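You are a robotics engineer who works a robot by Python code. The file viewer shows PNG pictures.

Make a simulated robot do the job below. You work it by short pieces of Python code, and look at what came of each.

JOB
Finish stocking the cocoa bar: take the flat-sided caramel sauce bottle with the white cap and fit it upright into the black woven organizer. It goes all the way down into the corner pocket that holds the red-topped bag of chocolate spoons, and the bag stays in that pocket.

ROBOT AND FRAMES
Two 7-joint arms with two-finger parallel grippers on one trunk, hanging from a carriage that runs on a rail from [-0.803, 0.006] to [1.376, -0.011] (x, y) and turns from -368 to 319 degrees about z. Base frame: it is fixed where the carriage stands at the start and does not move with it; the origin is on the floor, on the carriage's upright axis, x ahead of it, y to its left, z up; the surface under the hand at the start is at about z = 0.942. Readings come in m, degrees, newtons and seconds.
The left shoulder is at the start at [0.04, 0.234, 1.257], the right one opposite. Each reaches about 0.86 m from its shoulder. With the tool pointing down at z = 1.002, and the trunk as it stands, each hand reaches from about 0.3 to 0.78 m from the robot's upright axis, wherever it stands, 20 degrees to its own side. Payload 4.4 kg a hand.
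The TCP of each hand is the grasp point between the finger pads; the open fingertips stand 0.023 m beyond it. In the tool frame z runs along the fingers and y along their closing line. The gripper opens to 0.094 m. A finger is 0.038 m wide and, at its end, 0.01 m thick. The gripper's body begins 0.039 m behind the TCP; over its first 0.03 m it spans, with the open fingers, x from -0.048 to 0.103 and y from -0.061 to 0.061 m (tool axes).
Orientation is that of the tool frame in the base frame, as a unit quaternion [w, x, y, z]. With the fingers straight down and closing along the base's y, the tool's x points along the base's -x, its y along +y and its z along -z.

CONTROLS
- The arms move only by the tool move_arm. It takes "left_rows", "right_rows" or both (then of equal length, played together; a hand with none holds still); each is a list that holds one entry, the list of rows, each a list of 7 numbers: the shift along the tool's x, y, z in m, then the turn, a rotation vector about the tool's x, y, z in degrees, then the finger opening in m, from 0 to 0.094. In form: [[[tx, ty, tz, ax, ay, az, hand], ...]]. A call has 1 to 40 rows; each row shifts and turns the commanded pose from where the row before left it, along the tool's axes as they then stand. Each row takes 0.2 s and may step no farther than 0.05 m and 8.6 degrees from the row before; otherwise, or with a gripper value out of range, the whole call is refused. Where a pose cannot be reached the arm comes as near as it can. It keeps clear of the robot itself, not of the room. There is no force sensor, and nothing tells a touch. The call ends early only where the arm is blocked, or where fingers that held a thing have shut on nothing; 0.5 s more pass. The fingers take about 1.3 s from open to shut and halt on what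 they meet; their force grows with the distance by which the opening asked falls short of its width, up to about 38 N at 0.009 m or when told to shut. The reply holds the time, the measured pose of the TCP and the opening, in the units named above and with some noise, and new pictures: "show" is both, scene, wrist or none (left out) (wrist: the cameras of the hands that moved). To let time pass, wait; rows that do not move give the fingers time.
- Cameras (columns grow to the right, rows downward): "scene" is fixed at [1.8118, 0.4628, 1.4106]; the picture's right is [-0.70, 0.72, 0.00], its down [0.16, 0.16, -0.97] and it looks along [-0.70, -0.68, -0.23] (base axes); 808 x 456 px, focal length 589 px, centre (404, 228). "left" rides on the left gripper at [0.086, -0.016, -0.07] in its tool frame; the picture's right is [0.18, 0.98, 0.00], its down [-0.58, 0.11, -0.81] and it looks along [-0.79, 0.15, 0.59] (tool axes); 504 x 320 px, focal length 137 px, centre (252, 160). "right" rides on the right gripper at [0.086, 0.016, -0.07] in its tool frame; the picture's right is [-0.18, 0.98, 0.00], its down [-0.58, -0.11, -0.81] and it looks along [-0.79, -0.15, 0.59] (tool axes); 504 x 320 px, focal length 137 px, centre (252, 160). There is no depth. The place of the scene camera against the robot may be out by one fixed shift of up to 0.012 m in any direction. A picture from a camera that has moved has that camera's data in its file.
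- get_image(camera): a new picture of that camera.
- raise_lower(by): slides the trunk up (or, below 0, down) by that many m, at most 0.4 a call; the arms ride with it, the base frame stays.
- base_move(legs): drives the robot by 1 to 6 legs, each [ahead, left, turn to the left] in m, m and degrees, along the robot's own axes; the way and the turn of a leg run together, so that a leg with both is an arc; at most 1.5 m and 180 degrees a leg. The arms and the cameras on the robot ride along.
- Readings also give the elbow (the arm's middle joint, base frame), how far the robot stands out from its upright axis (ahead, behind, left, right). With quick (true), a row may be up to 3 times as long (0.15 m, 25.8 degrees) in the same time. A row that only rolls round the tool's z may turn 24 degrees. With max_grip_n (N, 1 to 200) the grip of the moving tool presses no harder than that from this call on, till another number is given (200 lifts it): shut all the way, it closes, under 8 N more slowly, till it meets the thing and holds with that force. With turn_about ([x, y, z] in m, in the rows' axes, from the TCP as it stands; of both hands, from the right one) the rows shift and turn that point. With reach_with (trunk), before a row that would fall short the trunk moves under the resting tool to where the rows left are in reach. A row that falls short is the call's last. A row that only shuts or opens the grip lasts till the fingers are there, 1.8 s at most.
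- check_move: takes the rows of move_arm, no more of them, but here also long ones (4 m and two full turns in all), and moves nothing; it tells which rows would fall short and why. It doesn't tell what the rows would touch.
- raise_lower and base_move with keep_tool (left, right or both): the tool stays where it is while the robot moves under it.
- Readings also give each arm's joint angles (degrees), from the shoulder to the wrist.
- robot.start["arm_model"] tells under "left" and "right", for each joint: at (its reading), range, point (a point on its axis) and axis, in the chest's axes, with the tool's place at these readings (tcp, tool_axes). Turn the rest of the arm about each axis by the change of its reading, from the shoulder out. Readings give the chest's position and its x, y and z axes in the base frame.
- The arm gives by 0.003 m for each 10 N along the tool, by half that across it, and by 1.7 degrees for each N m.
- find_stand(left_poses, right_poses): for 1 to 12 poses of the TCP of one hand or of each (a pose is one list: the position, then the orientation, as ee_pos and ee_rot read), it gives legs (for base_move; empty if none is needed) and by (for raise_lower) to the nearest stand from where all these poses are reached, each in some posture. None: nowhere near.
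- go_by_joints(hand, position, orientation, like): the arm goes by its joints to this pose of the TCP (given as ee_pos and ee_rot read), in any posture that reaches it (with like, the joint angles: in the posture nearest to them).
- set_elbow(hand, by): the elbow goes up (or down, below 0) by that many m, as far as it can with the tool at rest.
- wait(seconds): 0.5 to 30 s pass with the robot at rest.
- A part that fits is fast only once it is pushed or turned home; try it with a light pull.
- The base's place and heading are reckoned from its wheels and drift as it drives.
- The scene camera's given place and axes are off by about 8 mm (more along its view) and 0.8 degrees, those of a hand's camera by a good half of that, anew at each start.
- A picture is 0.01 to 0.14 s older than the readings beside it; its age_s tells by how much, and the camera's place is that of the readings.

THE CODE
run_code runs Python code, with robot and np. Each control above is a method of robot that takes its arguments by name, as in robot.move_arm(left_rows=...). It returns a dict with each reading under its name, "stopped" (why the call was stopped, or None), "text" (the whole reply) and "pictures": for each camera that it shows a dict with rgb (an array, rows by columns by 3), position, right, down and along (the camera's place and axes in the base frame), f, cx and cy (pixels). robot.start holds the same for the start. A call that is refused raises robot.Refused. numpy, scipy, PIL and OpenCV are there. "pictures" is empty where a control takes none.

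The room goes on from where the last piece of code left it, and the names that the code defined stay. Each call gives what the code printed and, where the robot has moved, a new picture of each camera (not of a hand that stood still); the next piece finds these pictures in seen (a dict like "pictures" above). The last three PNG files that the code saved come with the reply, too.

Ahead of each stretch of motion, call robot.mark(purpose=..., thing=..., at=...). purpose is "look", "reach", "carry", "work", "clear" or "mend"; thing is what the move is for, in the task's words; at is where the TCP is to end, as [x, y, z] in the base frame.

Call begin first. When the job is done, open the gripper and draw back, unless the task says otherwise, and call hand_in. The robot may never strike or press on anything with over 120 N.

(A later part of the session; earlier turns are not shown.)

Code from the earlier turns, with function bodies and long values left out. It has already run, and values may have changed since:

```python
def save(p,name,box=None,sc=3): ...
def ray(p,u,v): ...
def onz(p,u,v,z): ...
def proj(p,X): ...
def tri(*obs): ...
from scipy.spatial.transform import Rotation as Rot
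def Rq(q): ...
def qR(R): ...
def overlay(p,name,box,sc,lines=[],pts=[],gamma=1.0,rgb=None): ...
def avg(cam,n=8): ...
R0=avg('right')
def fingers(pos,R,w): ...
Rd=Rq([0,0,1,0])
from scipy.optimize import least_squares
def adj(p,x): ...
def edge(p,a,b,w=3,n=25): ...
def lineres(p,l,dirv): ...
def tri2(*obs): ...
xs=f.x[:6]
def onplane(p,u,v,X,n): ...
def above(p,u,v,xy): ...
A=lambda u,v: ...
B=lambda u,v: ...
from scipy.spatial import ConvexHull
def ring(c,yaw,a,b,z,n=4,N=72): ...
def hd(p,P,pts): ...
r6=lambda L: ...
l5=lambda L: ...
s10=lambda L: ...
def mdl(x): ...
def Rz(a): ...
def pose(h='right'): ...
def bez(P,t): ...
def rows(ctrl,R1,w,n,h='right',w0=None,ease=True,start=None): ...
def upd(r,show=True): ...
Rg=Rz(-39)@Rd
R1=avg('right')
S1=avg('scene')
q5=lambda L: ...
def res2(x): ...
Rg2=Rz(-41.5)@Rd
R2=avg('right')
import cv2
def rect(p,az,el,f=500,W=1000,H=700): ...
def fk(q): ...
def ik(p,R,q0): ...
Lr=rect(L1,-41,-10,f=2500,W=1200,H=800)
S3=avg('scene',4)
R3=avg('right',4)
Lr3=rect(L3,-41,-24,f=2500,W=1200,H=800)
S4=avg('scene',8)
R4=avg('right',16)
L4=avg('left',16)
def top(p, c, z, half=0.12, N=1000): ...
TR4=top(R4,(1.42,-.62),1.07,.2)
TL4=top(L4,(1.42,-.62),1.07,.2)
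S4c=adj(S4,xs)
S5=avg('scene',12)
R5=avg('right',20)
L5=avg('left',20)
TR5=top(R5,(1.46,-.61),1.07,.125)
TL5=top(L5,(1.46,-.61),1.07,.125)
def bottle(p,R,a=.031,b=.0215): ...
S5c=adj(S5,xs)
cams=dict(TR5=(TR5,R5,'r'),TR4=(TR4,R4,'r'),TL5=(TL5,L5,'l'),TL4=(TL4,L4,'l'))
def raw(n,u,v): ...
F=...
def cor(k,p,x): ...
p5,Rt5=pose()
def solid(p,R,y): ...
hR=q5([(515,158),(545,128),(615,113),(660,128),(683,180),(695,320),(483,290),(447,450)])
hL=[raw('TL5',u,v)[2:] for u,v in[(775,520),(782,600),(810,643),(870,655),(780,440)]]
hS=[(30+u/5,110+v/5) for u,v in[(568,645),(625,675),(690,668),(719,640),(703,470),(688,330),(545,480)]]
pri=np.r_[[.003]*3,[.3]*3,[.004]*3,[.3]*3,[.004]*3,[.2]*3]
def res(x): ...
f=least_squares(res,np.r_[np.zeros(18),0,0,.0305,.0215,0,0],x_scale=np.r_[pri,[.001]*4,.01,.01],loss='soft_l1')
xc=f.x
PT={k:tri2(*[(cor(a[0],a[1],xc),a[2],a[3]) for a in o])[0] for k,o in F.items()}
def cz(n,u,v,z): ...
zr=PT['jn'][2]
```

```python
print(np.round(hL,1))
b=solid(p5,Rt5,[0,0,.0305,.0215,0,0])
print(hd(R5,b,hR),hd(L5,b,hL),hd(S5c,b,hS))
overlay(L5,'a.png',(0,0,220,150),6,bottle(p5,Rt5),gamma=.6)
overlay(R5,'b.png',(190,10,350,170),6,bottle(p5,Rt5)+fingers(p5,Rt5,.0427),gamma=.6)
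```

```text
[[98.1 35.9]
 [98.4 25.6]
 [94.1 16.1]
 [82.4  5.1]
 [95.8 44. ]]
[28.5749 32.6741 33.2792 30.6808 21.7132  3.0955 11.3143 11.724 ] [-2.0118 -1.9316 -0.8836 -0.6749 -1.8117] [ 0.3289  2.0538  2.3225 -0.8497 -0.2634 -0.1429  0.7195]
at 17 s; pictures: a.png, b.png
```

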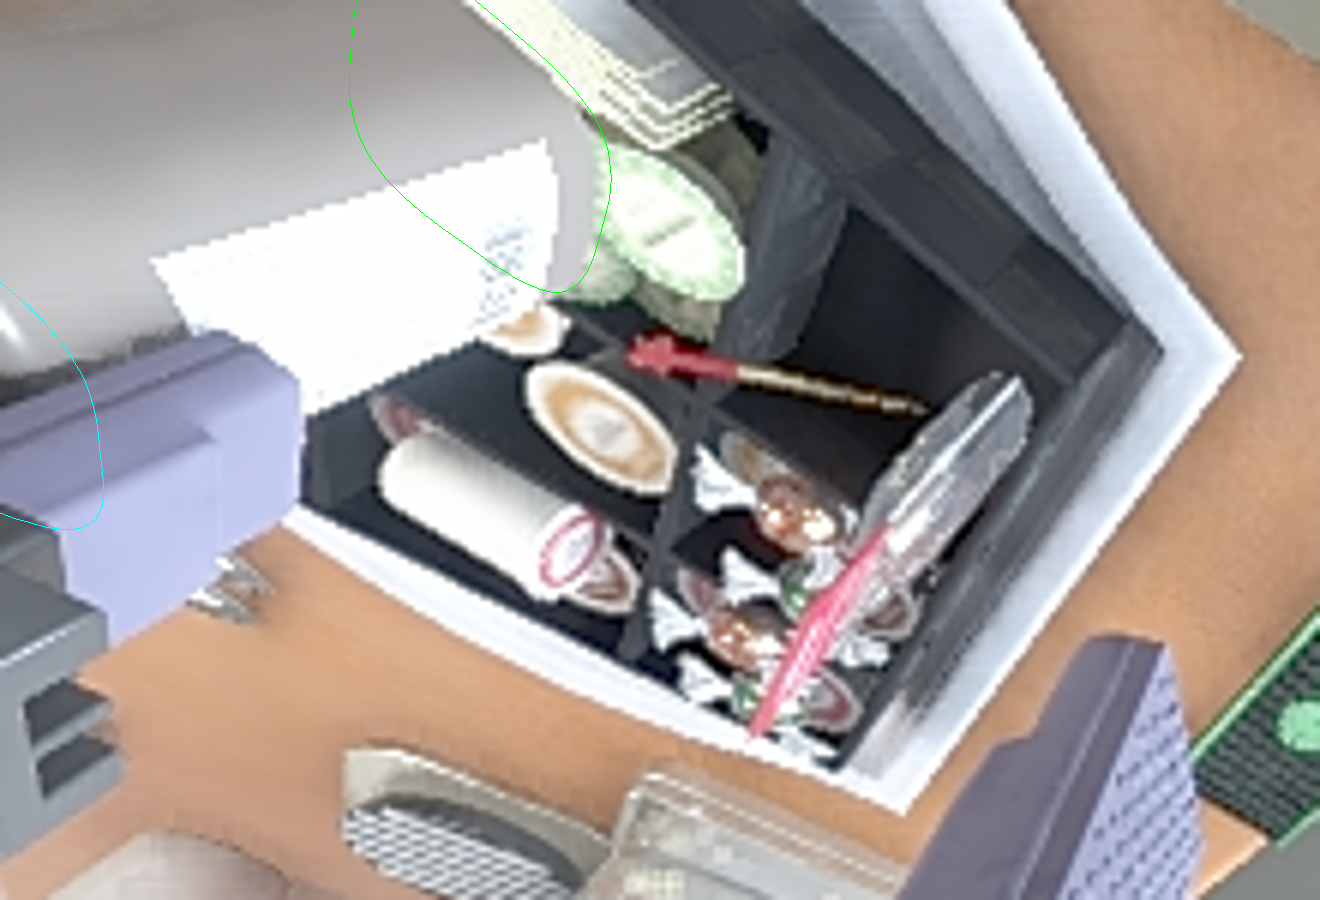

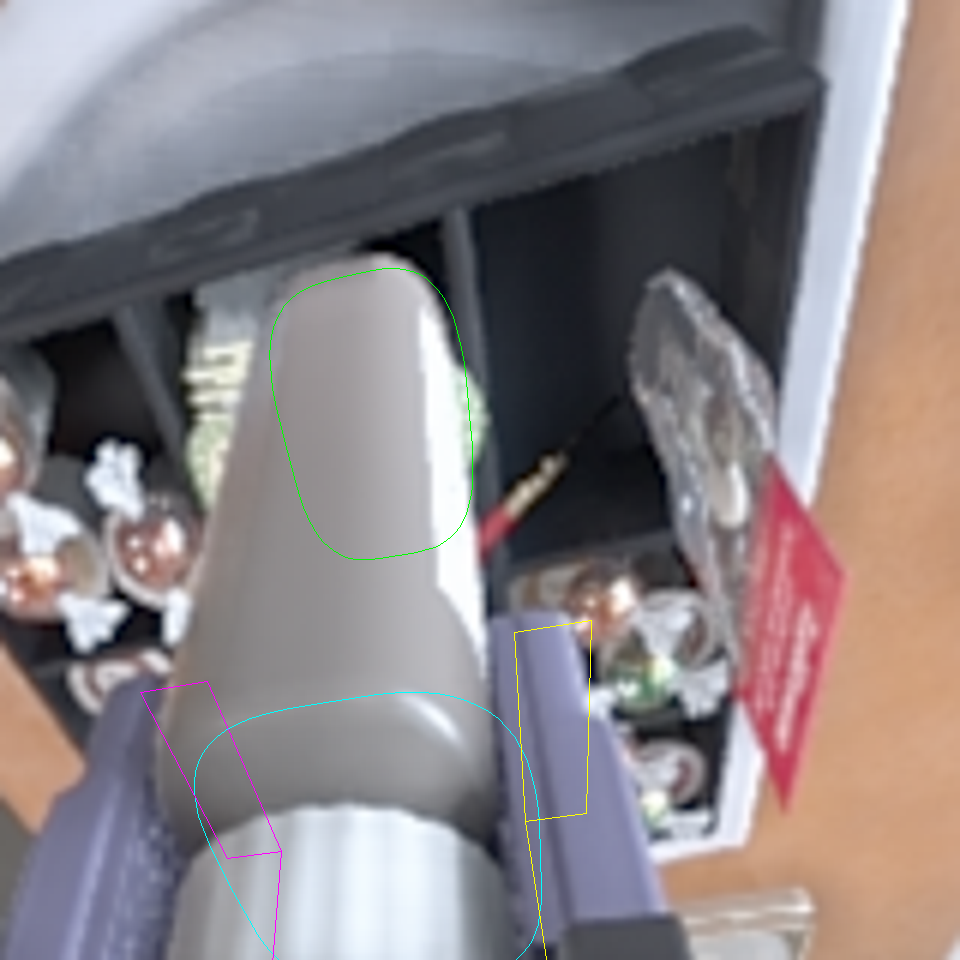

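```python
hR=[(190+u/6,10+v/6) for u,v in[(272,310),(300,274),(340,259),(385,253),(420,272),(447,335),(468,460),(235,440),(195,580),(165,690)]]
def res(x):
    r=list(x[:18]/pri)
    for k,o in F.items(): r+=list(np.ravel(tri2(*[(cor(a[0],a[1],x),a[2],a[3]) for a in o])[1])/.6)
    y=x[18:];b=solid(p5,Rt5,y)
    r+=list(hd(cor('r',R5,x),b,hR)/.5)+list(hd(cor('l',L5,x),b,hL)/.8)+list(hd(cor('s',S5c,x),b,hS)/.5)
    r+=list((y-[0,0,.0305,.0215,0,0])/[.002,.001,.001,.0007,.01,.01])
    return r
f=least_squares(res,np.r_[np.zeros(18),0,0,.0305,.0215,0,0],x_scale=np.r_[pri,[.001]*4,.01,.01],loss='soft_l1');xc=f.x;print(xc,np.round(f.fun,1))
PT={k:tri2(*[(cor(a[0],a[1],xc),a[2],a[3]) for a in o])[0] for k,o in F.items()}
for k,v in PT.items(): print(k,v)
for z in(1.0,1.005,1.01,1.015): print(z,'floor edge',cz('TL5',550,700,z),'stick foot',cz('TL5',400,612,z),cz('TR5',460,585,z),'bag foot',cz('TL5',385,620,z),cz('TR5',450,615,z))
zr=PT['jn'][2]
print('rim: near wall inner',cz('TR5',500,806,zr),cz('TL5',500,790,zr),'divider inner',cz('TR5',614,750,zr),cz('TR5',617,420,zr),'far',cz('TR5',500,394,zr),'bag',cz('TR5',395,400,zr),cz('TL5',417,400,zr),'outer inner',cz('TR5',290,780,zr),cz('TL5',280,780,zr))
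print('near wall dir',cz('TR4',270,718,zr),cz('TR4',960,728,zr),cz('TL4',480,30,zr),cz('TL4',476,716,zr))
print('pod edge',tri2(*[(cor(a[0],a[1],xc),a[2],a[3]) for a in[raw('TR5',621,605),raw('TL5',624,585)]]))
print(np.degrees(np.arctan2(Rt5[1,1],Rt5[0,1])),Rt5)
```

```text
[ 0.0035  0.0029  0.0011  0.0992  0.0777 -0.1216 -0.0017 -0.0039  0.005
 -0.0854 -0.1587 -0.0448  0.0005 -0.0021 -0.0012  0.0147 -0.0119  0.1089
  0.0017 -0.0002  0.0313  0.021  -0.0158  0.0097] [ 1.2  1.   0.4  0.3  0.3 -0.4 -0.4 -1.   1.2 -0.3 -0.5 -0.1  0.1 -0.5
 -0.3  0.1 -0.1  0.5  0.3 -0.6 -0.6 -0.5  0.1  0.7  0.2 -0.1 -0.4  0.
  0.   0.4  0.1 -0.1  0.1 -0.1  0.3  0.  -1.  -0.6  0.  -0.9 -0.2 -0.1
 -1.5  0.5  0.3 -0.6 -0.1 -0.2  0.4  0.8 -0.2 -0.6  0.3  0.1  0.2  0.1
  0.1 -0.3 -0.1  0.3  0.2  0.1 -0.5 -0.5 -1.8  0.3  0.6  0.5  0.3 -0.5
  0.   0.5 -1.  -0.3  0.4  0.1 -0.3  0.2  0.5 -0.7 -0.1  0.  -0.2  0.
 -0.2  0.3 -2.5 -0.6  0.5  0.7 -0.  -0.3  1.1 -1.2  0.5  1.3 -0.8 -0.9
 -0.3 -0.4 -0.8 -0.5  0.3  1.  -0.1  0.1 -0.4  1.4  0.9 -0.2  0.8 -0.8
 -1.6  1. ]
jn [ 1.4312 -0.5334  1.0727]
jf [ 1.4301 -0.6411  1.0728]
corner [ 1.5186 -0.5297  1.0758]
bagtip [ 1.4987 -0.5835  1.0085]
htop [ 1.4982 -0.5837  1.1904]
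hbot [ 1.4984 -0.5856  1.1331]
red [ 1.4354 -0.6186  1.0753]
stop [ 1.4186 -0.6184  1.0975]
truffle [ 1.466  -0.6606  1.0786]
1.0 floor edge [ 1.4307 -0.605   1.    ] stick foot [ 1.475  -0.6311  1.    ] [ 1.4852 -0.6242  1.    ] bag foot [ 1.4794 -0.6288  1.    ] [ 1.4883 -0.6147  1.    ]
1.005 floor edge [ 1.432  -0.6018  1.005 ] stick foot [ 1.4757 -0.6276  1.005 ] [ 1.4843 -0.6219  1.005 ] bag foot [ 1.4801 -0.6253  1.005 ] [ 1.4874 -0.6125  1.005 ]
1.01 floor edge [ 1.4332 -0.5985  1.01  ] stick foot [ 1.4765 -0.624   1.01  ] [ 1.4835 -0.6196  1.01  ] bag foot [ 1.4808 -0.6217  1.01  ] [ 1.4865 -0.6104  1.01  ]
1.015 floor edge [ 1.4345 -0.5953  1.015 ] stick foot [ 1.4772 -0.6205  1.015 ] [ 1.4826 -0.6173  1.015 ] bag foot [ 1.4815 -0.6182  1.015 ] [ 1.4856 -0.6082  1.015 ]
rim: near wall inner [ 1.4627 -0.536   1.0727] [ 1.4614 -0.5359  1.0727] divider inner [ 1.4344 -0.55    1.0727] [ 1.4338 -0.632   1.0727] far [ 1.4629 -0.6384  1.0727] bag [ 1.489  -0.6368  1.0727] [ 1.4815 -0.6314  1.0727] outer inner [ 1.515  -0.5423  1.0727] [ 1.5152 -0.5384  1.0727]
near wall dir [ 1.5145 -0.5349  1.0727] [ 1.2393 -0.5316  1.0727] [ 1.4288 -0.8044  1.0727] [ 1.431  -0.5338  1.0727]
pod edge (array([ 1.4323, -0.5842,  1.0759]), [array([-0.2077, -0.212 ]), array([0.0802, 0.3265])])
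-3.402551320102537 [[ 0.0594  0.9982 -0.0042]
 [ 0.9982 -0.0594  0.0015]
 [ 0.0013 -0.0043 -1.    ]]
at 17 s; pictures: none, as the robot has not moved
```

```python
rc=cor('r',R5,xc)
for uv in[(130+130/5,30+797/5),(130+1030/5,30+722/5)]:
    X=onplane(rc,*uv,p5+Rt5@[0,0,-.039],Rt5[:,2]);print('rail',Rt5.T@(X-p5))
for uv in[(130+770/5,30+668/5),(130+862/5,30+661/5),(130+880/5,30+728/5),(130+805/5,30+502/5),(130+765/5,30+412/5),(130+708/5,30+420/5),(130+275/5,30+720/5),(130+355/5,30+713/5)]:
    X=onplane(rc,*uv,p5+Rt5@[.019,0,0],Rt5[:,0]);print('finger',Rt5.T@(X-p5))
def boxl(p,R,lo,hi):
    (a,b,c),(d,e,f)=lo,hi
    return [p+R@np.array(v) for v in[(a,b,c),(d,b,c),(d,e,c),(a,e,c),(a,b,c),(a,b,f),(d,b,f),(d,b,c),(d,b,f),(d,e,f),(d,e,c),(d,e,f),(a,e,f),(a,e,c),(a,e,f),(a,b,f)]]
def body(p,R): return [boxl(p,R,(-.025,-.05,-.085),(.025,.05,-.039)),boxl(p,R,(-.048,-.015,-.08),(-.025,.015,-.047))]
overlay(adj(S1,xs),'a.png',(570,150,670,235),12,body(np.array([.607,-.101,1.142]),Rg)+fingers(np.array([.607,-.101,1.142]),Rg,.094),gamma=.6)
p3=np.array([.606,-.1015,1.4215])
overlay(adj(S3,xs),'b.png',(580,10,680,95),12,body(p3,Rg2)+fingers(p3,Rg2,.0427),gamma=.6)
p4=np.array([1.4026,-.5499,1.4217])
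overlay(cor('s',S4c,xc),'c.png',(85,0,195,105),10,body(p4,Rt5)+fingers(p4,Rt5,.0427),gamma=.6)
```

```text
rail [ 0.0241 -0.0484 -0.039 ]
rail [ 0.0228  0.0465 -0.039 ]
finger [ 0.019   0.0241 -0.0273]
finger [ 0.019   0.0341 -0.0276]
finger [ 0.019   0.0341 -0.0361]
finger [ 0.019   0.0323 -0.0012]
finger [0.019  0.0299 0.0196]
finger [0.019  0.0212 0.0199]
finger [ 0.019  -0.0374 -0.0273]
finger [ 0.019  -0.0265 -0.0275]
at 17 s; pictures: a.png, b.png, c.png
```

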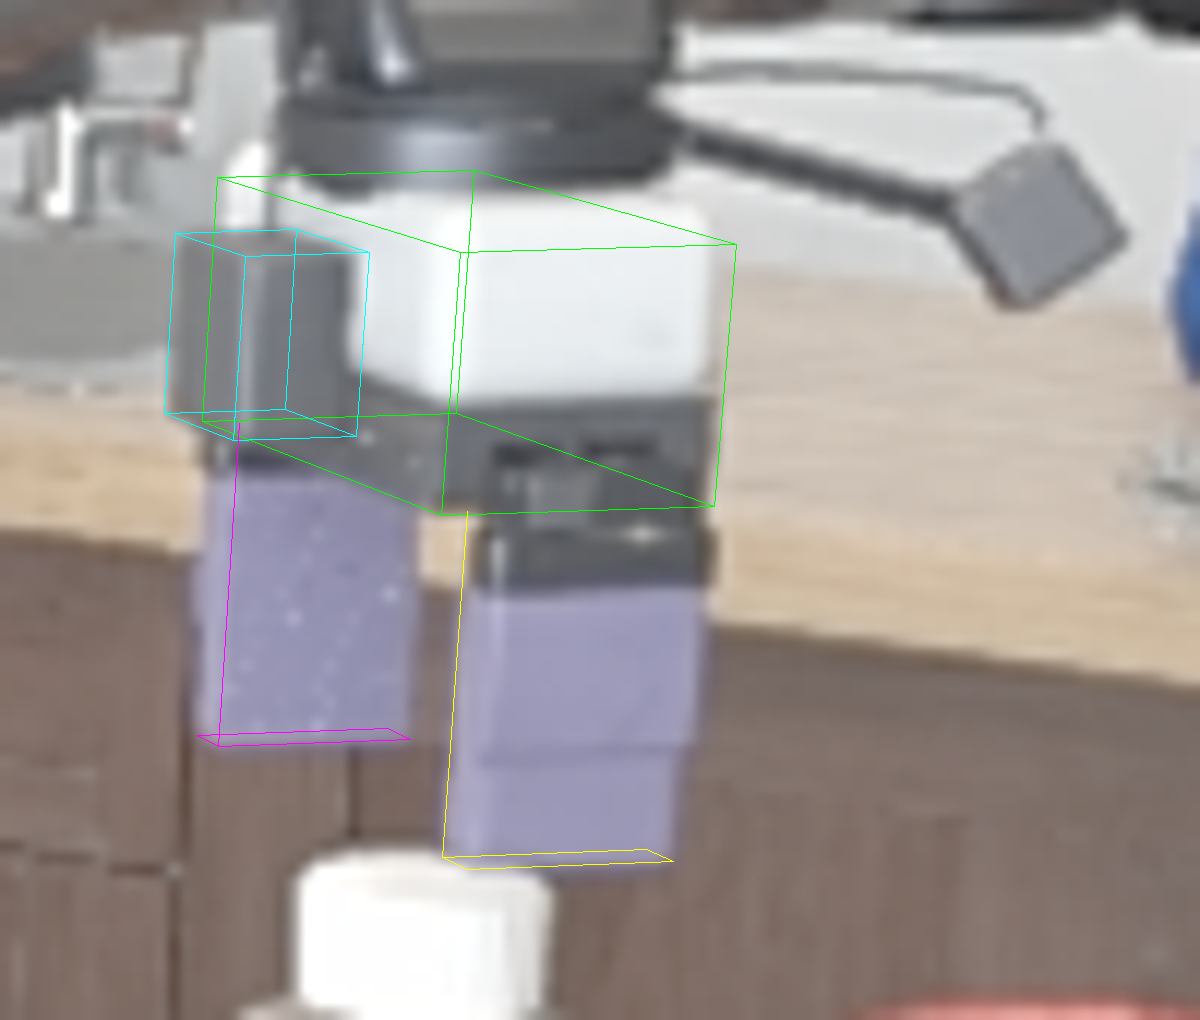

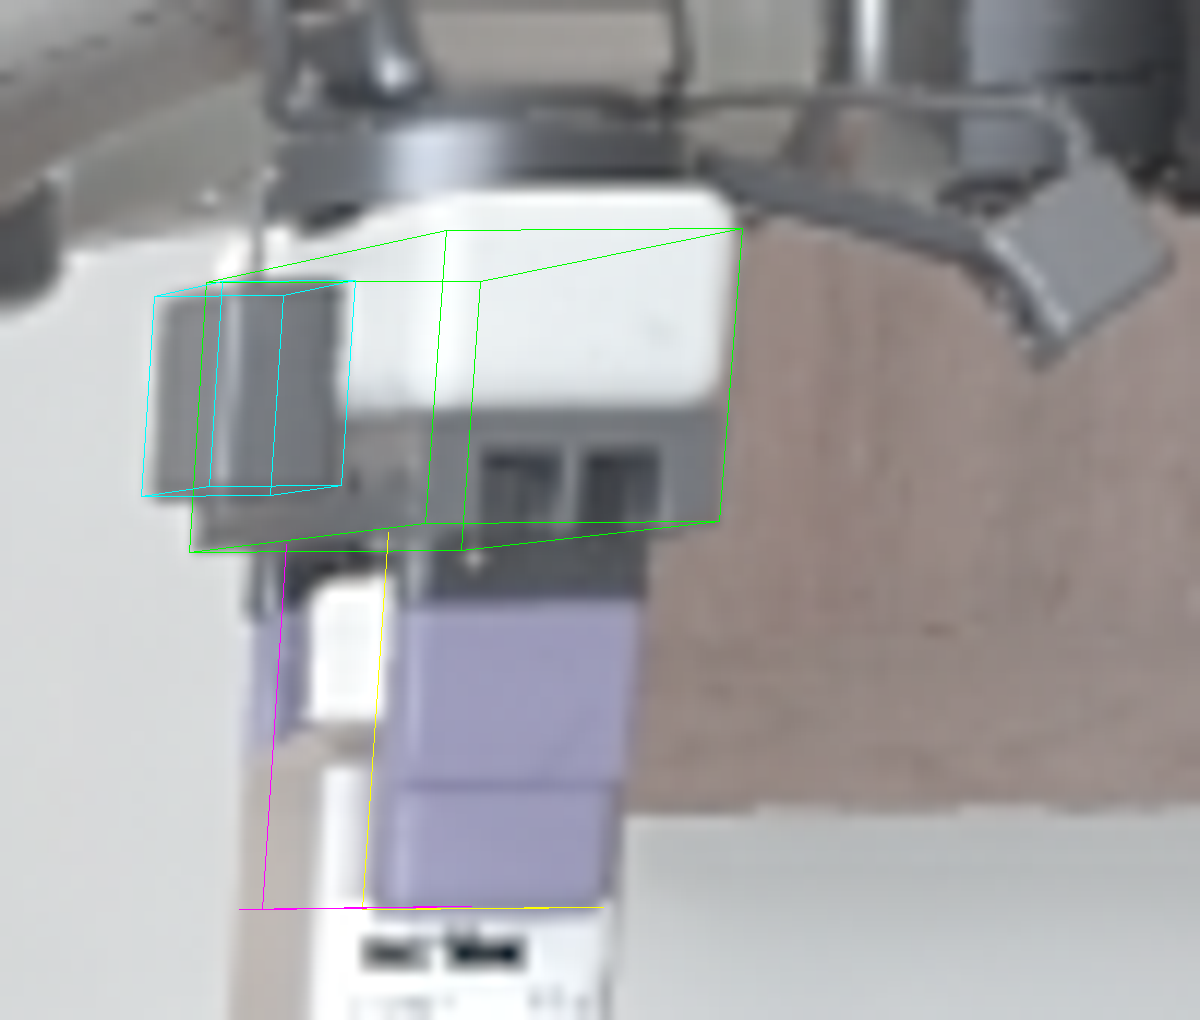

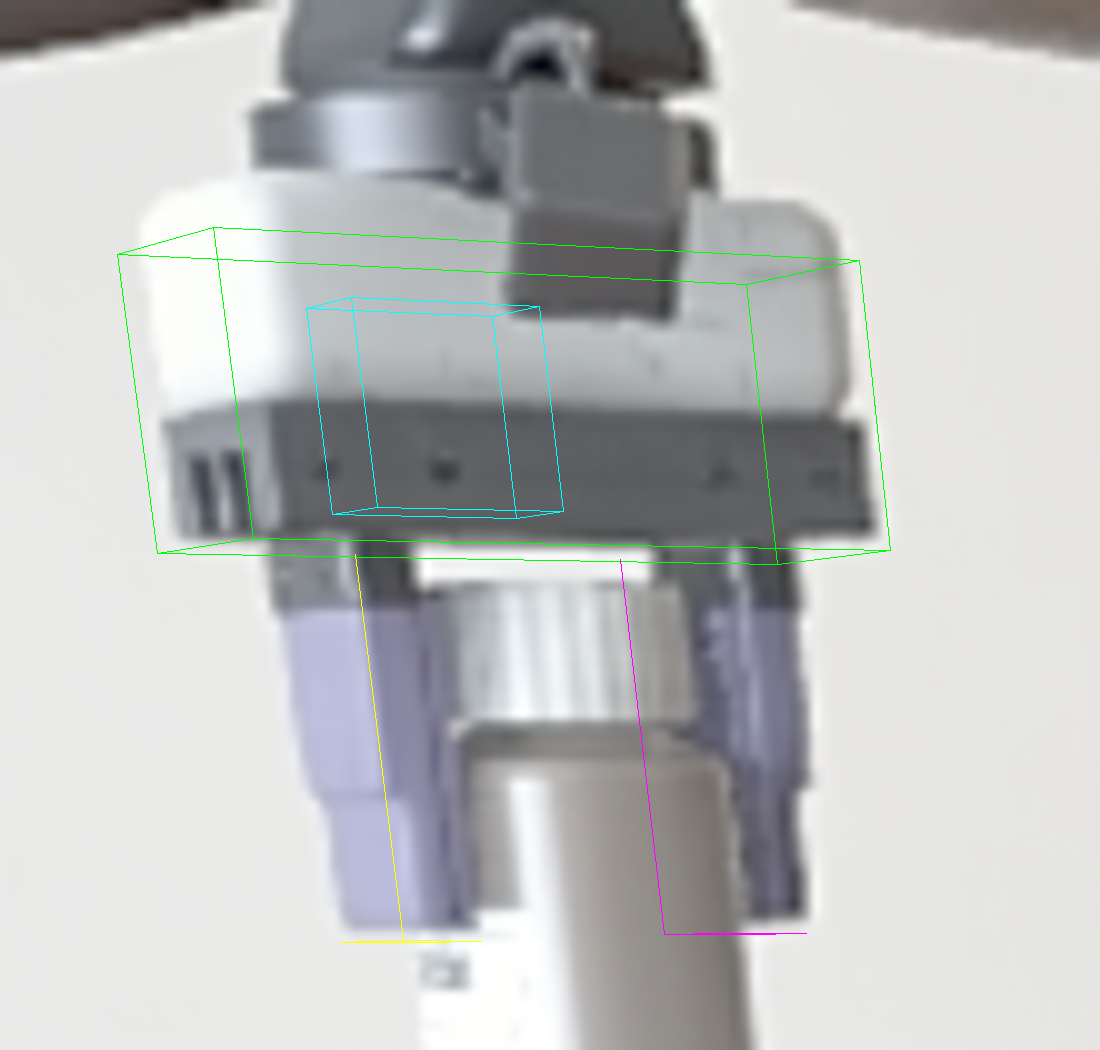

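```python
def cx_(n,u,v,x): a=raw(n,u,v);return onplane(cor(a[0],a[1],xc),a[2],a[3],[x,0,0],[1,0,0])
print([cx_('TR5',u,v,1.4987) for u,v in[(275,468),(282,540),(330,615),(375,675),(412,703)]])
print([onplane(Lr,u,v,[1.4987,0,0],[1,0,0]) for u,v in[(397,137),(388,190),(383,240),(388,280)]])
print([onplane(Lr3,u,v,[1.4987,0,0],[1,0,0]) for u,v in[(412,210),(400,270),(398,330),(403,365)]])
from scipy.optimize import minimize
t=np.linspace(-1,1,41);bagpts=np.stack([1.4987-.0135*(1-t*t)**.6,-.608+.031*t],1)
hdr=np.stack([np.full(40,1.4975),np.linspace(-.66,-.583,40)],1)
def sdbox(P,lo,hi):
    c=(np.array(lo)+hi)/2;h=(np.array(hi)-lo)/2;q=np.abs(P-c)-h
    return (np.linalg.norm(np.maximum(q,0),axis=1)+np.minimum(q.max(1),0)).min()
def clear(c,yaw):
    Rm=(Rz(yaw)@Rd)[:2,:2];b=c+ring((0,0),0,.0312,.0213,0,3.5)[:,:2]@Rm.T
    h=ConvexHull(b).equations
    H=(hdr-c)@Rm
    return np.array([b[:,0].min()-1.434,-.536-b[:,1].max(),1.515-b[:,0].max(),b[:,1].min()+.615,(bagpts@h[:,:2].T+h[:,2]).max(1).min(),sdbox(H,(-.0245,-.048),(.0245,.048)),sdbox(H,(-.048,-.015),(-.024,.015))])
for yaw in range(-100,31,10):
    f=minimize(lambda c:-clear(c,yaw)[:6].min(),[1.463,-.57],method='Nelder-Mead',options=dict(initial_simplex=[[1.463,-.57],[1.467,-.57],[1.463,-.566]],xatol=1e-5,fatol=1e-6))
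    print(yaw,f.x,(clear(f.x,yaw)*1000).round(1))
```

```text
[array([ 1.4987, -0.5864,  1.132 ]), array([ 1.4987, -0.5745,  1.1278]), array([ 1.4987, -0.5739,  1.0948]), array([ 1.4987, -0.5758,  1.0532]), array([ 1.4987, -0.5845,  1.0071])]
[array([ 1.4987, -0.5856,  1.1383]), array([ 1.4987, -0.5798,  1.1129]), array([ 1.4987, -0.5763,  1.0888]), array([ 1.4987, -0.579 ,  1.069 ])]
[array([ 1.4987, -0.5875,  1.1374]), array([ 1.4987, -0.5786,  1.1066]), array([ 1.4987, -0.576 ,  1.0736]), array([ 1.4987, -0.5784,  1.053 ])]
-100 [ 1.4546 -0.5652] [-2.6 -2.6 37.3 18.  16.9 -2.6 32.3]
-90 [ 1.4566 -0.5628] [ 1.3 -4.4 37.1 21.  13.3 -4.3 25.9]
-80 [ 1.456  -0.5666] [-1.2 -1.2 35.8 16.5 10.3 -1.2 18.4]
-70 [ 1.4607 -0.5693] [ 1.   1.  28.7 13.5  3.   1.   6.4]
-60 [ 1.4624 -0.5685] [ 0.5  0.5 24.6 14.4  0.5  5.6 -0.8]
-50 [ 1.4637 -0.5671] [-0.2 -0.2 21.4 16.6 -0.2  9.4 -5.7]
-40 [ 1.4652 -0.5658] [-0.1 -0.1 18.5 19.3 -0.1 11.3 -9.7]
-30 [ 1.4662 -0.5641] [  0.2   0.2  16.7  22.9   0.2  12.  -11.5]
-20 [ 1.4666 -0.562 ] [ 0.4  0.4 16.2 27.4  0.4 11.7 -5.8]
-10 [ 1.467  -0.5603] [ 1.1  1.1 16.2 31.5  1.1  9.5  2. ]
0 [ 1.4676 -0.5597] [ 2.4  2.4 16.2 34.   2.4  5.4  8.3]
10 [ 1.4656 -0.5675] [-0.2  8.4 17.6 24.3 -0.2 -0.2  5.8]
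20 [ 1.4629 -0.5618] [-3.3  0.2 19.8 27.5  8.  -3.3 16.7]
30 [ 1.4606 -0.571 ] [-5.5  7.  22.3 16.1  5.6 -5.5 13.9]
at 17 s; pictures: none, as the robot has not moved
```

```python
def Rx(a): return Rot.from_euler('x',a,degrees=True).as_matrix()
Rp=Rx(-5)@Rz(-82.5)@Rd;ob=np.array([-.0003,.001,.13])
ph=np.array([1.4605,-.5762,1.088])-Rp@ob;print(ph,Rp[:,2])
start=(p5,Rt5)
rw=rows([[ph[0],ph[1],p5[2]],ph],Rp,0.0,7,start=start)
dn=rows([ph-[0,0,.08]],Rp,0.0,6,start=(ph,Rp))
ck=robot.check_move(right_rows=[rw[0]+dn[0]]);print(ck['text'])
if 'every row' in ck['text']:
    robot.mark(purpose='carry',thing='caramel sauce bottle',at=[float(ph[0]),float(ph[1]),1.141])
    r=upd(robot.move_arm(right_rows=rw));cmd=[ph,Rp]
    S6=avg('scene',12);R6=avg('right',16);L6=avg('left',16);p6,Rt6=pose()
    def foot(p,R,z):
        b=p+ring(ob[:2],0,.0313,.021,.13,3.3)@R.T;return b-[0,0,b[:,2].mean()-z]
    pk=[[1.434,-.536,1.074],[1.515,-.536,1.074],[1.515,-.638,1.074],[1.434,-.638,1.074],[1.434,-.536,1.074]]
    hl=[[1.4987,-.659,1.19],PT['htop'],PT['hbot']]
    Lq=[foot(p6,Rt6,(p6+Rt6@ob)[2]),foot(p6,Rt6,1.074),pk,hl]
    overlay(cor('r',R6,xc),'a.png',(190,10,370,190),6,Lq,gamma=.5)
    overlay(cor('l',L6,xc),'b.png',(40,0,220,140),7,Lq+[foot(p6,Rt6,1.01)],gamma=.5)
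    overlay(cor('s',adj(S6,xs),xc),'c.png',(50,180,170,340),7,Lq,gamma=.6)
```

```text
[ 1.4595 -0.5647  1.2175] [ 0.     -0.0872 -0.9962]
every row is in reach
t: 18.9
left_ee_pos: [1.6015, -0.3894, 1.3526]
left_ee_rot: [0.0, 0.44, 0.898, 0.001]
left_grip_width: 0.0942
left_joint angles: [75.7, 24.0, -55.7, 82.0, 71.5, -115.3, 49.8]
left_elbow: [1.6312, -0.0916, 1.3861]
right_ee_pos: [1.4585, -0.5643, 1.2167]
right_ee_rot: [0.031, 0.659, 0.751, -0.031]
right_grip_width: 0.0427
right_joint angles: [79.6, 12.8, -84.1, 62.9, 74.4, -88.2, 80.4]
right_elbow: [1.1354, -0.5054, 1.3949]
right joints allow a turn about the tool's z of: [90.0, -250.0]
trunk travel left (down, up): [-0.593, 0.177]
robot x, y, heading: [1.1088, -0.0074, -52.1]
stands out: [0.699, 0.094, 0.447, 0.362]
chest position: [1.1111, -0.009, 1.4554]
chest axes: [[0.6134, -0.7897, -0.0001], [0.7897, 0.6134, 0.0], [0.0001, -0.0001, 1.0]]
at 19 s; pictures: scene, right, a.png, b.png, c.png
```

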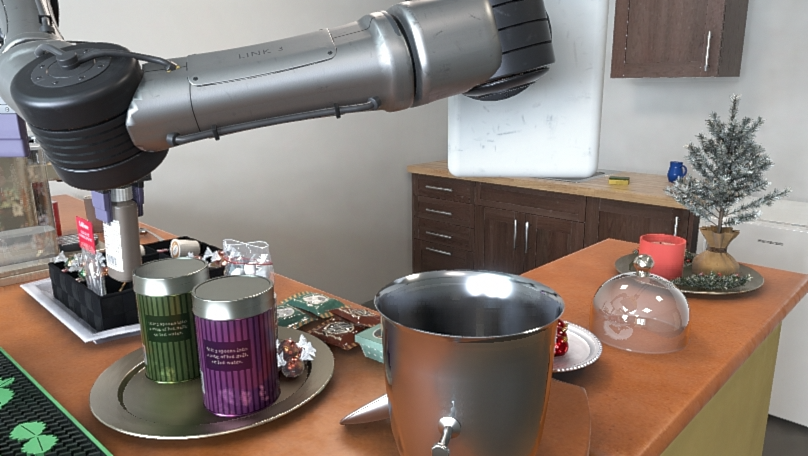

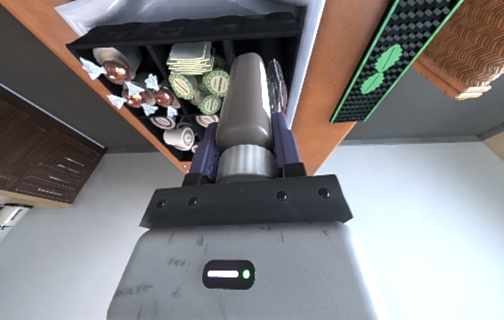

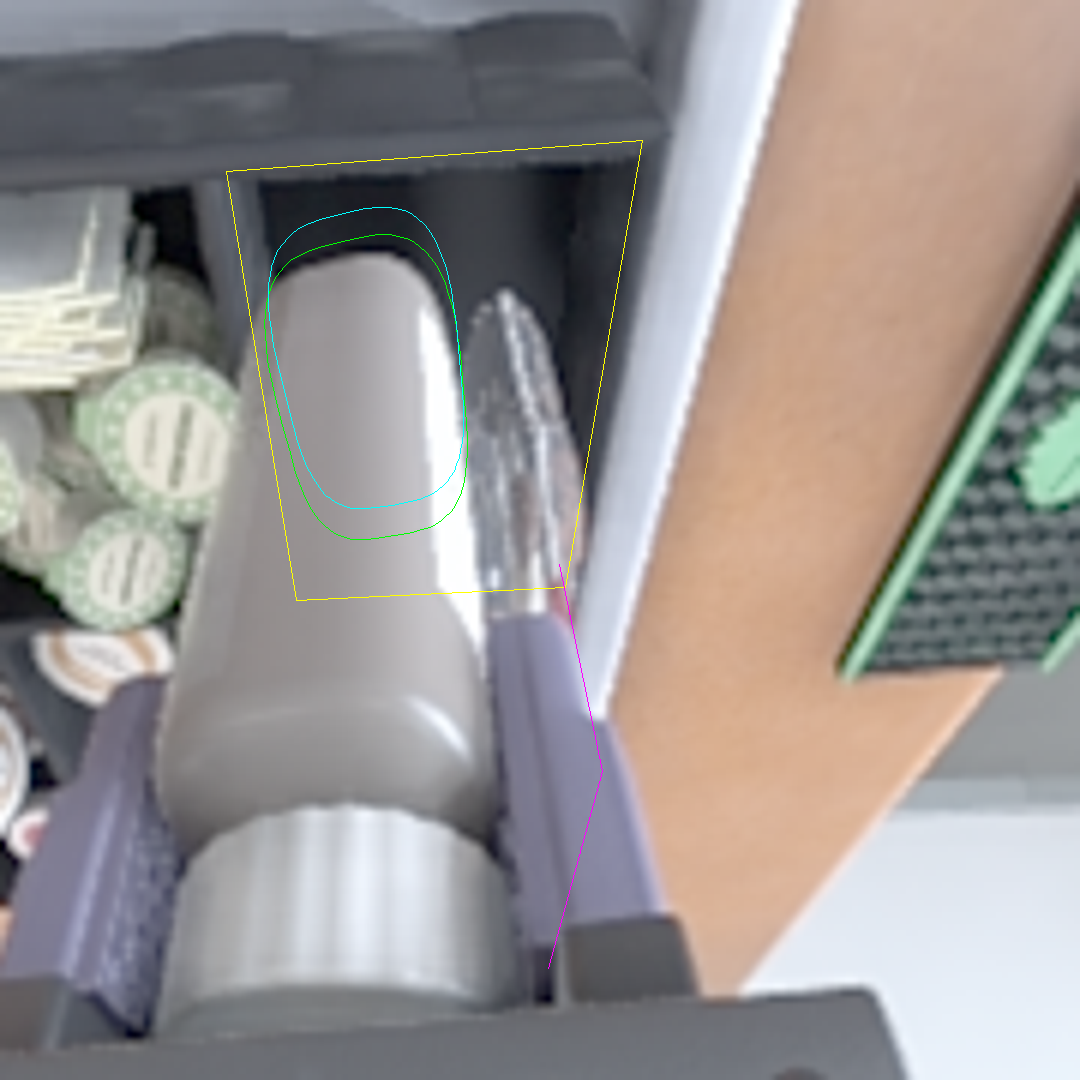

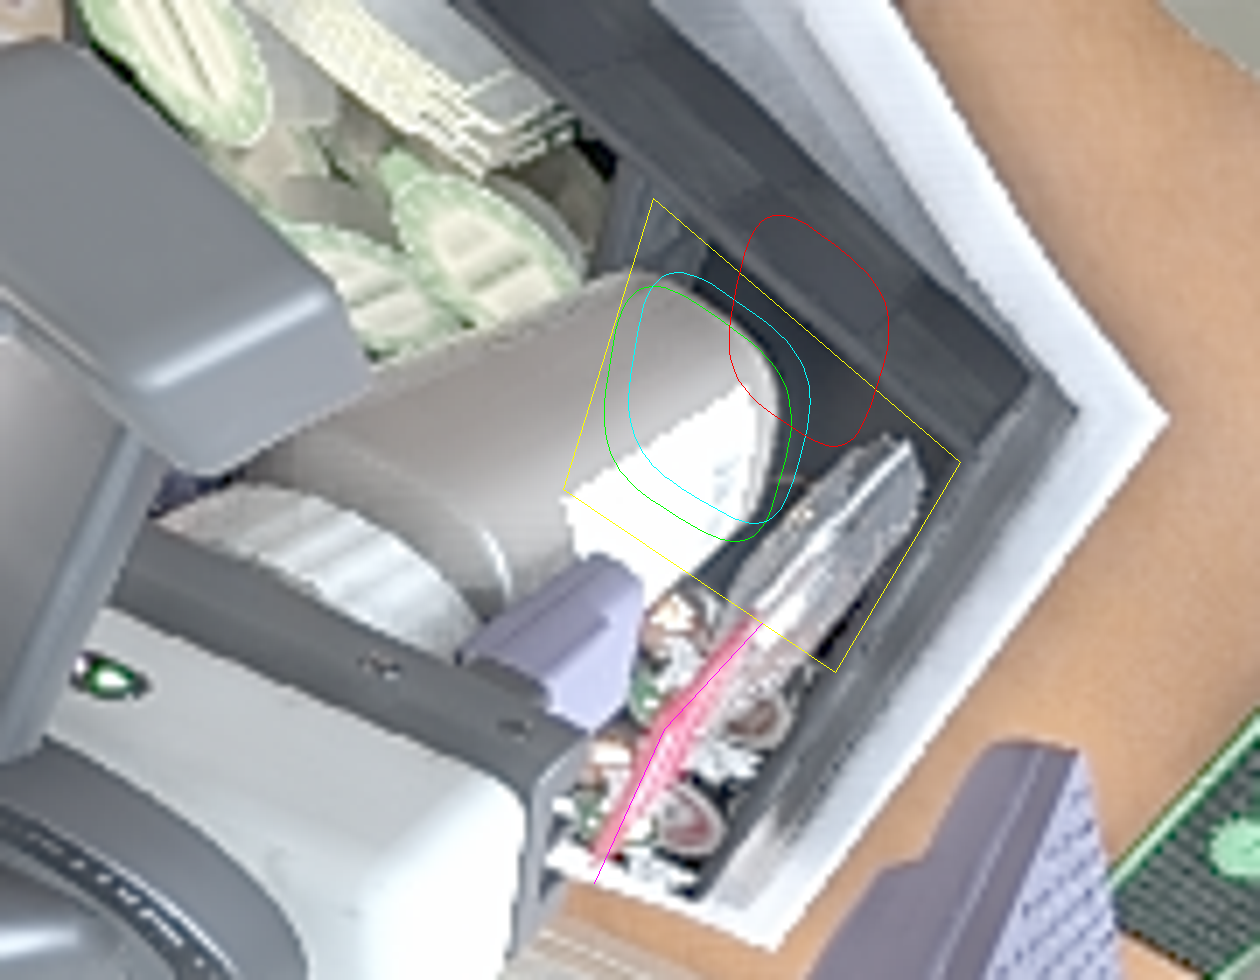

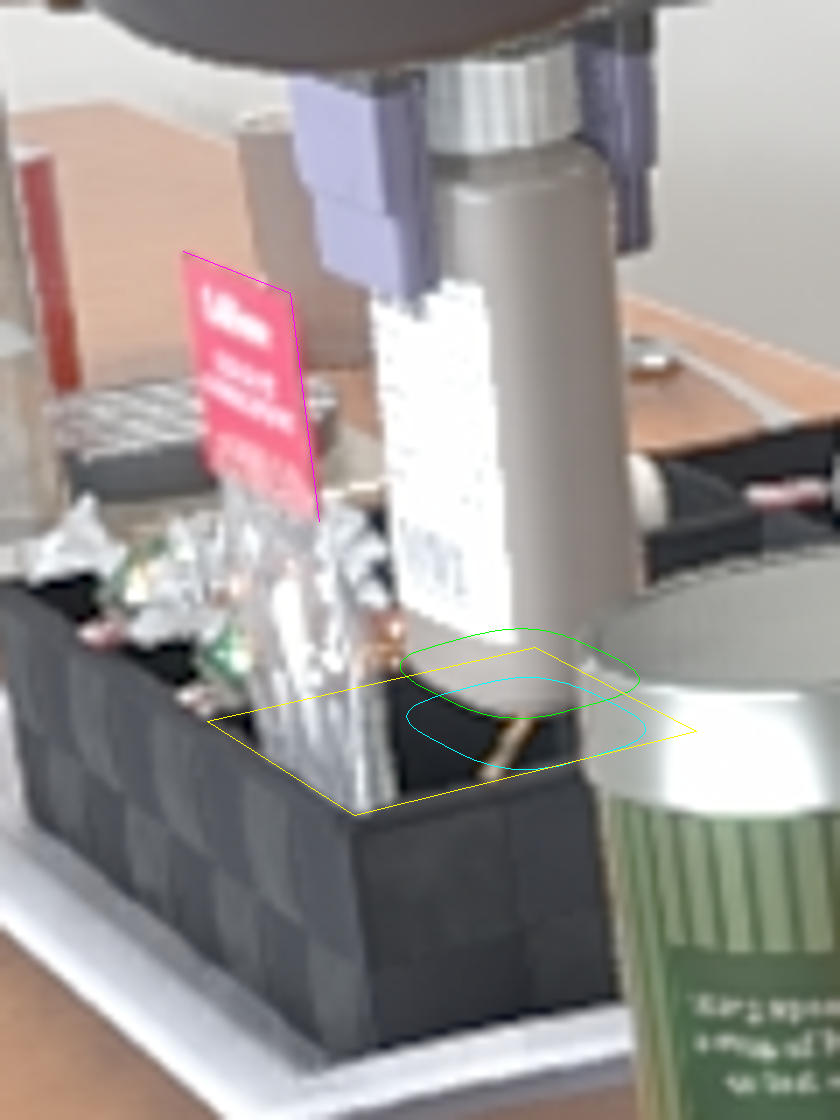

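```python
Bc=lambda p:np.array([p['right'],p['down'],p['along']]).T
Ct=np.array([[-.1838,.983,0],[-.5813,-.1087,-.8064],[-.7927,-.1482,.5914]]).T
def tcp_of(p):
    R=Rot.from_matrix(Bc(p)@Ct.T).as_matrix();return p['position']-R@[.086,.0165,-.07],R
for n,p in dict(R0=R0,R1=R1,R2=R2,R3=R3,R4=R4,R5=R5,R6=R6).items():
    a,R=tcp_of(p);print(n,a,R[:,2],np.degrees(np.arctan2(R[1,1],R[0,1]))-90)
print(Rt6[:,2])
pt,Rt=tcp_of(R6);rc=cor('r',R6,xc)
for uv in[(226,180),(243,340),(450,172),(630,155)]: print(uv,onz(rc,190+uv[0]/6,10+uv[1]/6,1.074))
ft=foot(pt,Rt,1.074);print(ft.min(0),ft.max(0))
print(hd(rc,solid(pt,Rt,xc[18:]),hR))
```

```text
R0 [ 0.5527 -0.2822  1.1695] [ 0.0016 -0.0018 -1.    ] -0.011540056633265294
R1 [ 0.607  -0.1006  1.1416] [-0.0031 -0.0015 -1.    ] -39.10431546463587
R2 [ 0.6071 -0.101   1.0733] [-0.0006 -0.0006 -1.    ] -41.31248987138905
R3 [ 0.6043 -0.1013  1.4227] [-0.0029 -0.0011 -1.    ] -41.4619443977147
R4 [ 1.4015 -0.5471  1.422 ] [-0.0036  0.0035 -1.    ] -93.51755409619636
R5 [ 1.4016 -0.5475  1.2733] [-0.0008  0.0026 -1.    ] -93.55472405427564
R6 [ 1.4557 -0.5646  1.217 ] [ 0.0047 -0.0879 -0.9961] -82.730813687103
[ 0.0057 -0.0874 -0.9962]
(226, 180) [ 1.4336 -0.5373  1.074 ]
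(243, 340) [ 1.4315 -0.566   1.074 ]
(450, 172) [ 1.4779 -0.5386  1.074 ]
(630, 155) [ 1.513 -0.538  1.074]
[ 1.4352 -0.6078  1.0713] [ 1.4795 -0.5446  1.0768]
[-3.1473 -2.7674 -2.0484 -1.4802 -0.3221  0.5724  1.692  -3.0312 -2.8816
 -2.9933]
at 19 s; pictures: none, as the robot has not moved
```

```python
p1=ph+[.0003,0,-.061]
r=upd(robot.move_arm(right_rows=rows([p1],Rp,0.0,7,start=cmd)));cmd=[p1,Rp]
def look():
    global S7,R7,L7
    S7=avg('scene',12);R7=avg('right',12);L7=avg('left',12)
    overlay(cor('r',R7,xc),'a.png',(170,20,380,210),5,[pk,hl],gamma=.5)
    overlay(cor('l',L7,xc),'b.png',(40,0,220,140),7,[pk,hl]+body(*cmd)[:1],gamma=.5)
    overlay(cor('s',adj(S7,xs),xc),'c.png',(50,180,170,340),7,[pk,hl]+body(*cmd)[:1],gamma=.6)
look()
```

```text
t: 20.7
left_ee_pos: [1.6016, -0.3894, 1.3526]
left_ee_rot: [0.0, 0.44, 0.898, 0.001]
left_grip_width: 0.0942
left_joint angles: [75.7, 24.1, -55.7, 82.0, 71.4, -115.2, 49.8]
left_elbow: [1.6346, -0.0908, 1.3851]
right_ee_pos: [1.4579, -0.5648, 1.1563]
right_ee_rot: [0.031, 0.659, 0.751, -0.031]
right_grip_width: 0.0427
right_joint angles: [75.4, 11.1, -86.6, 58.5, 72.4, -82.5, 79.0]
right_elbow: [1.14, -0.4985, 1.3632]
right joints allow a turn about the tool's z of: [130.0, -250.0]
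trunk travel left (down, up): [-0.593, 0.177]
robot x, y, heading: [1.1088, -0.0074, -52.1]
stands out: [0.7, 0.094, 0.448, 0.349]
chest position: [1.1107, -0.0085, 1.4564]
chest axes: [[0.6134, -0.7897, -0.0001], [0.7897, 0.6134, 0.0], [0.0001, -0.0001, 1.0]]
at 21 s; pictures: scene, right, a.png, b.png, c.png
```

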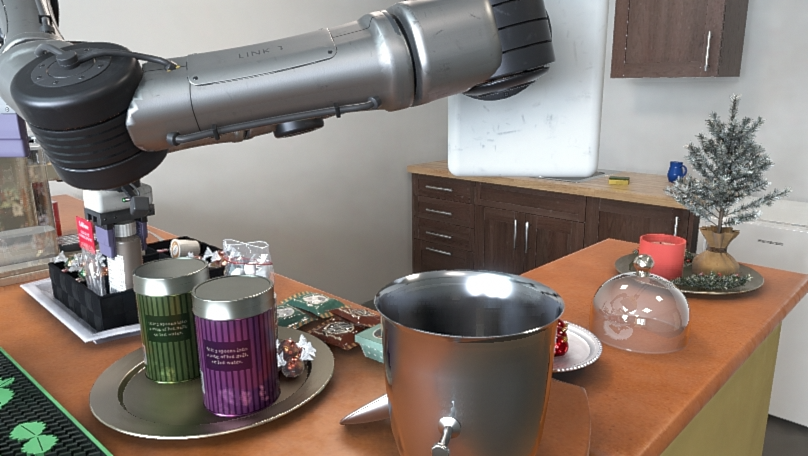

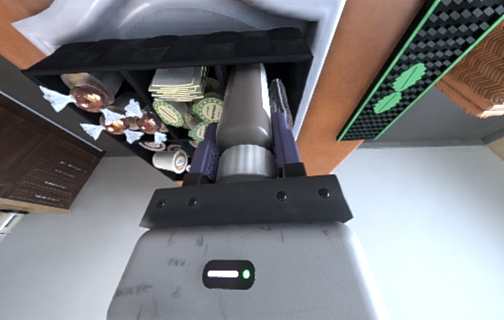

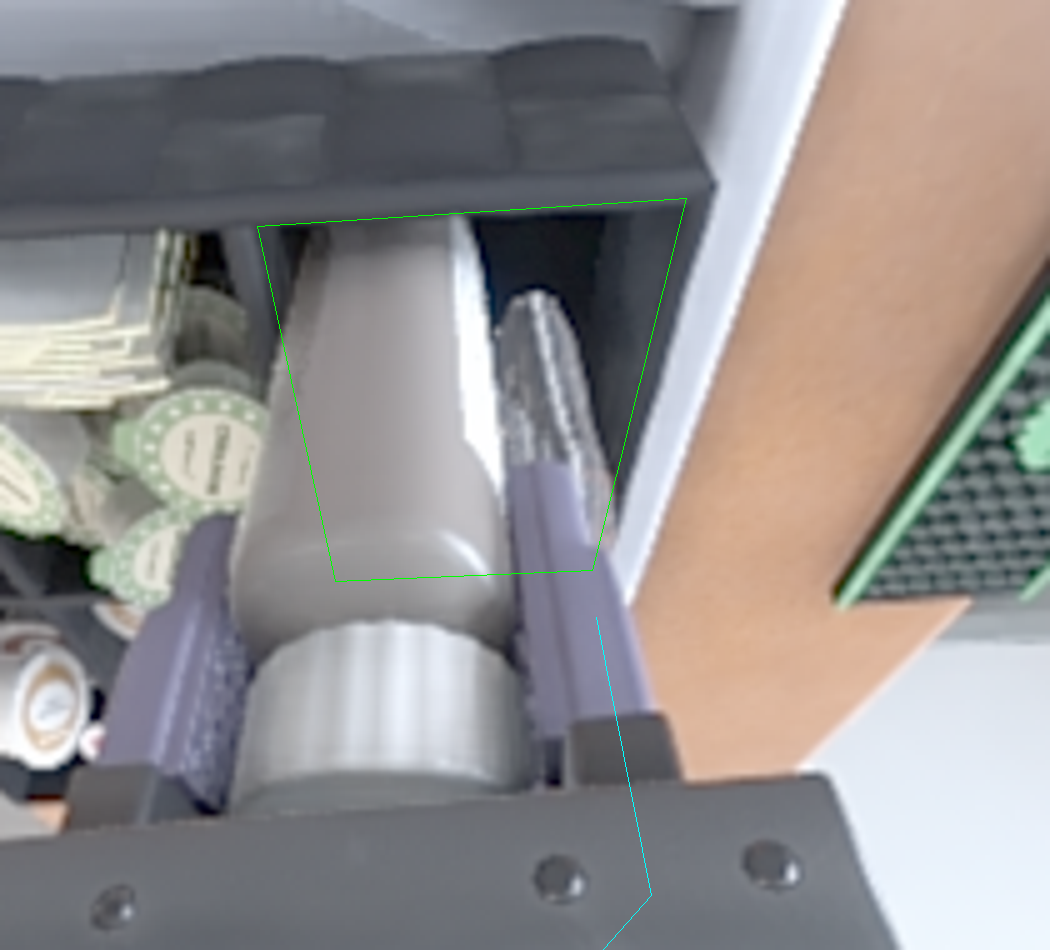

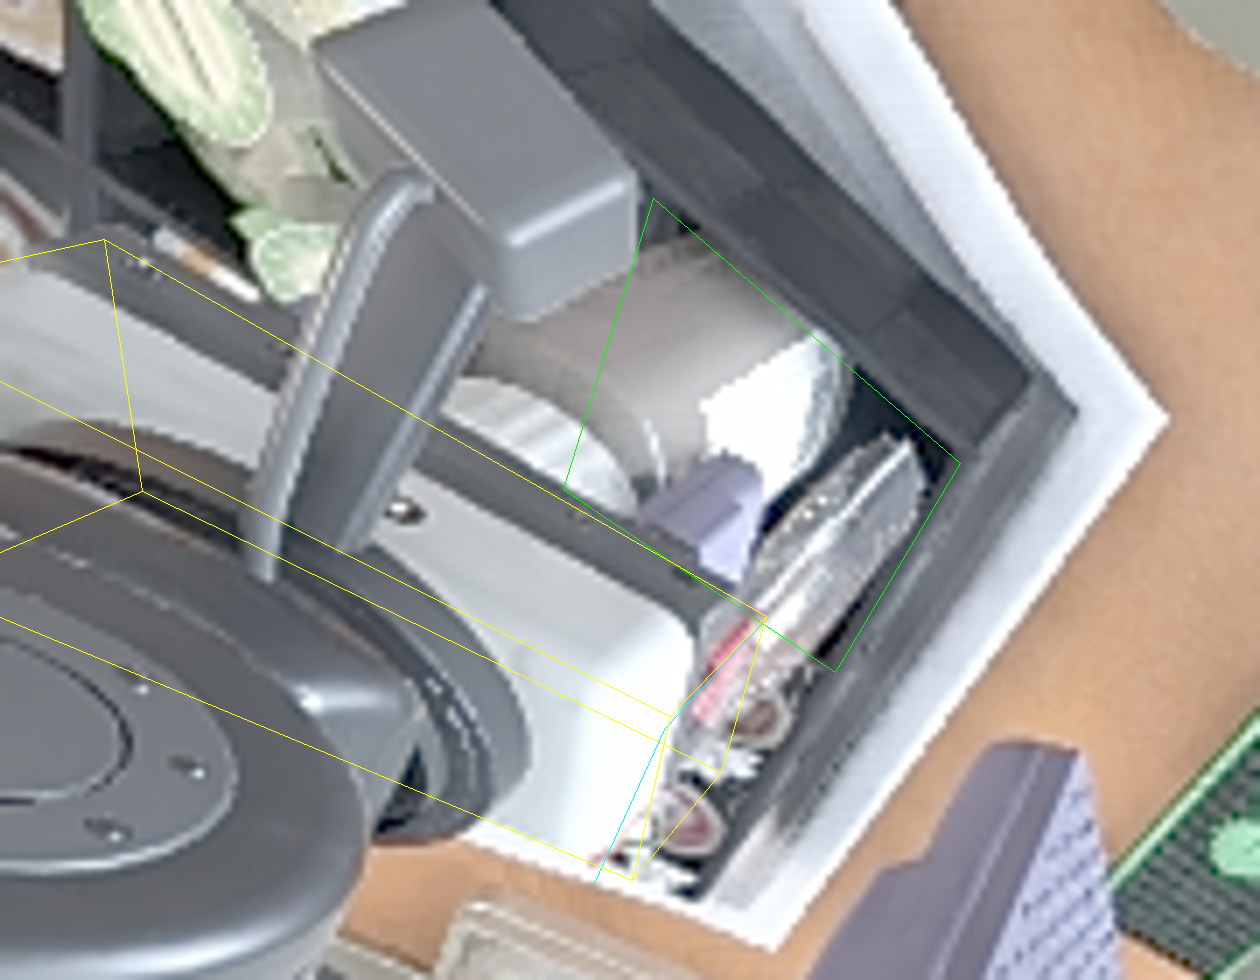

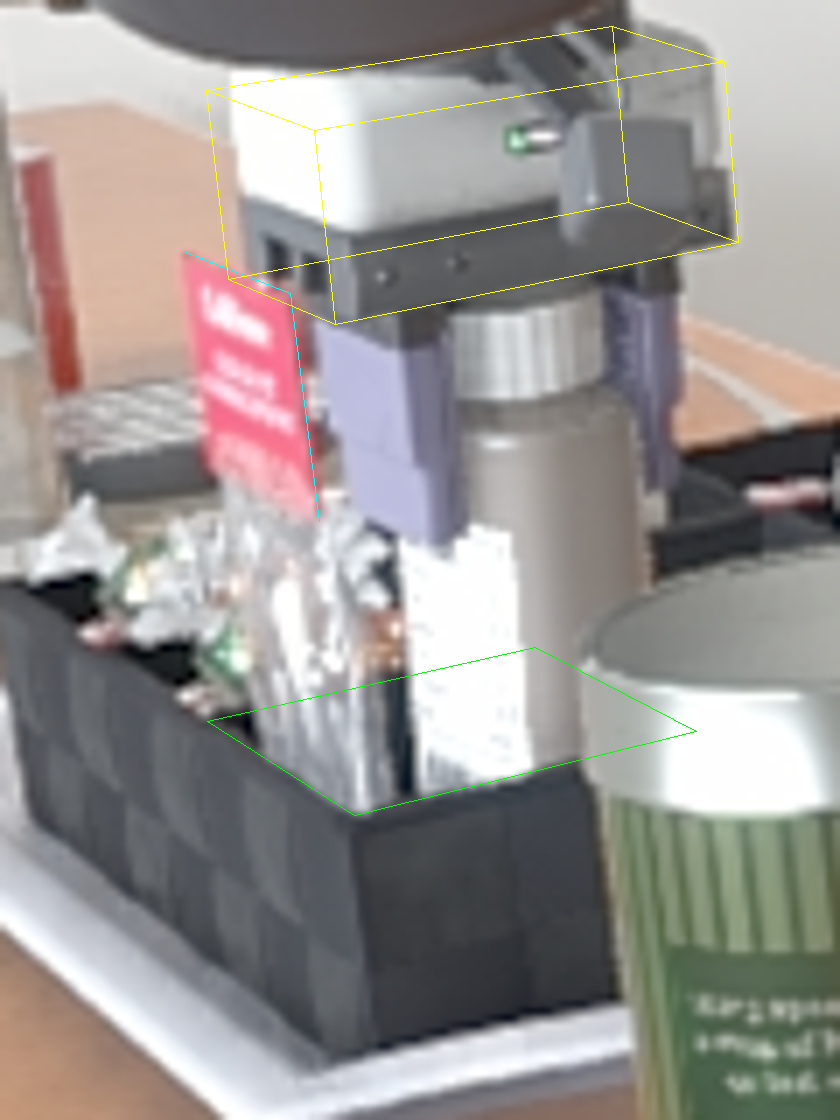

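```python
sc=cor('s',adj(S7,xs),xc);lc=cor('l',L7,xc);rc=cor('r',R7,xc)
a,e=tri((sc,50+343/7,180+318/7),(lc,40+752/7,612/7));print('rail corner',a,e,Rp.T@(a-cmd[0]))
h,e=tri((sc,50+319/7,180+520/7),(lc,40+757/7,620/7));print('hdr bottom',h,e)
ht=h+(PT['htop']-PT['hbot']);print('hdr top from rail corner, tool axes',Rp.T@(ht-a))
print('bag foot',tri((rc,170+536/5,20+291/5),(lc,40+903/7,436/7),(cor('r',R5,xc),190+668/6,10+268/6)))
print('org bottom corner',tri((rc,170+645/5,20+42/5),(lc,40+1030/7,378/7),(sc,*A(510,1143))))
print('org top corner',tri((rc,170+716/5,20+183/5),(sc,*A(545,825))))
```

```text
rail corner [ 1.504  -0.5305  1.1937] [array([0.2, 0. ]), array([0.2, 0.2])] [ 0.0248  0.0479 -0.0401]
hdr bottom [ 1.4977 -0.5857  1.1333] [array([0.5, 0. ]), array([0.3, 0.4])]
hdr top from rail corner, tool axes [-0.0516 -0.0132  0.0078]
bag foot (array([ 1.4959, -0.5777,  1.0211]), [array([-0.6, -1.4]), array([-0. ,  1.5]), array([-0.3, -0.7])])
org bottom corner (array([ 1.5208, -0.5311,  1.014 ]), [array([3.2, 0.9]), array([1.3, 2.9]), array([6.2, 0.2])])
org top corner (array([ 1.5177, -0.5322,  1.0759]), [array([-1.2, -1. ]), array([-0.9, -0.3])])
at 21 s; pictures: none, as the robot has not moved
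```

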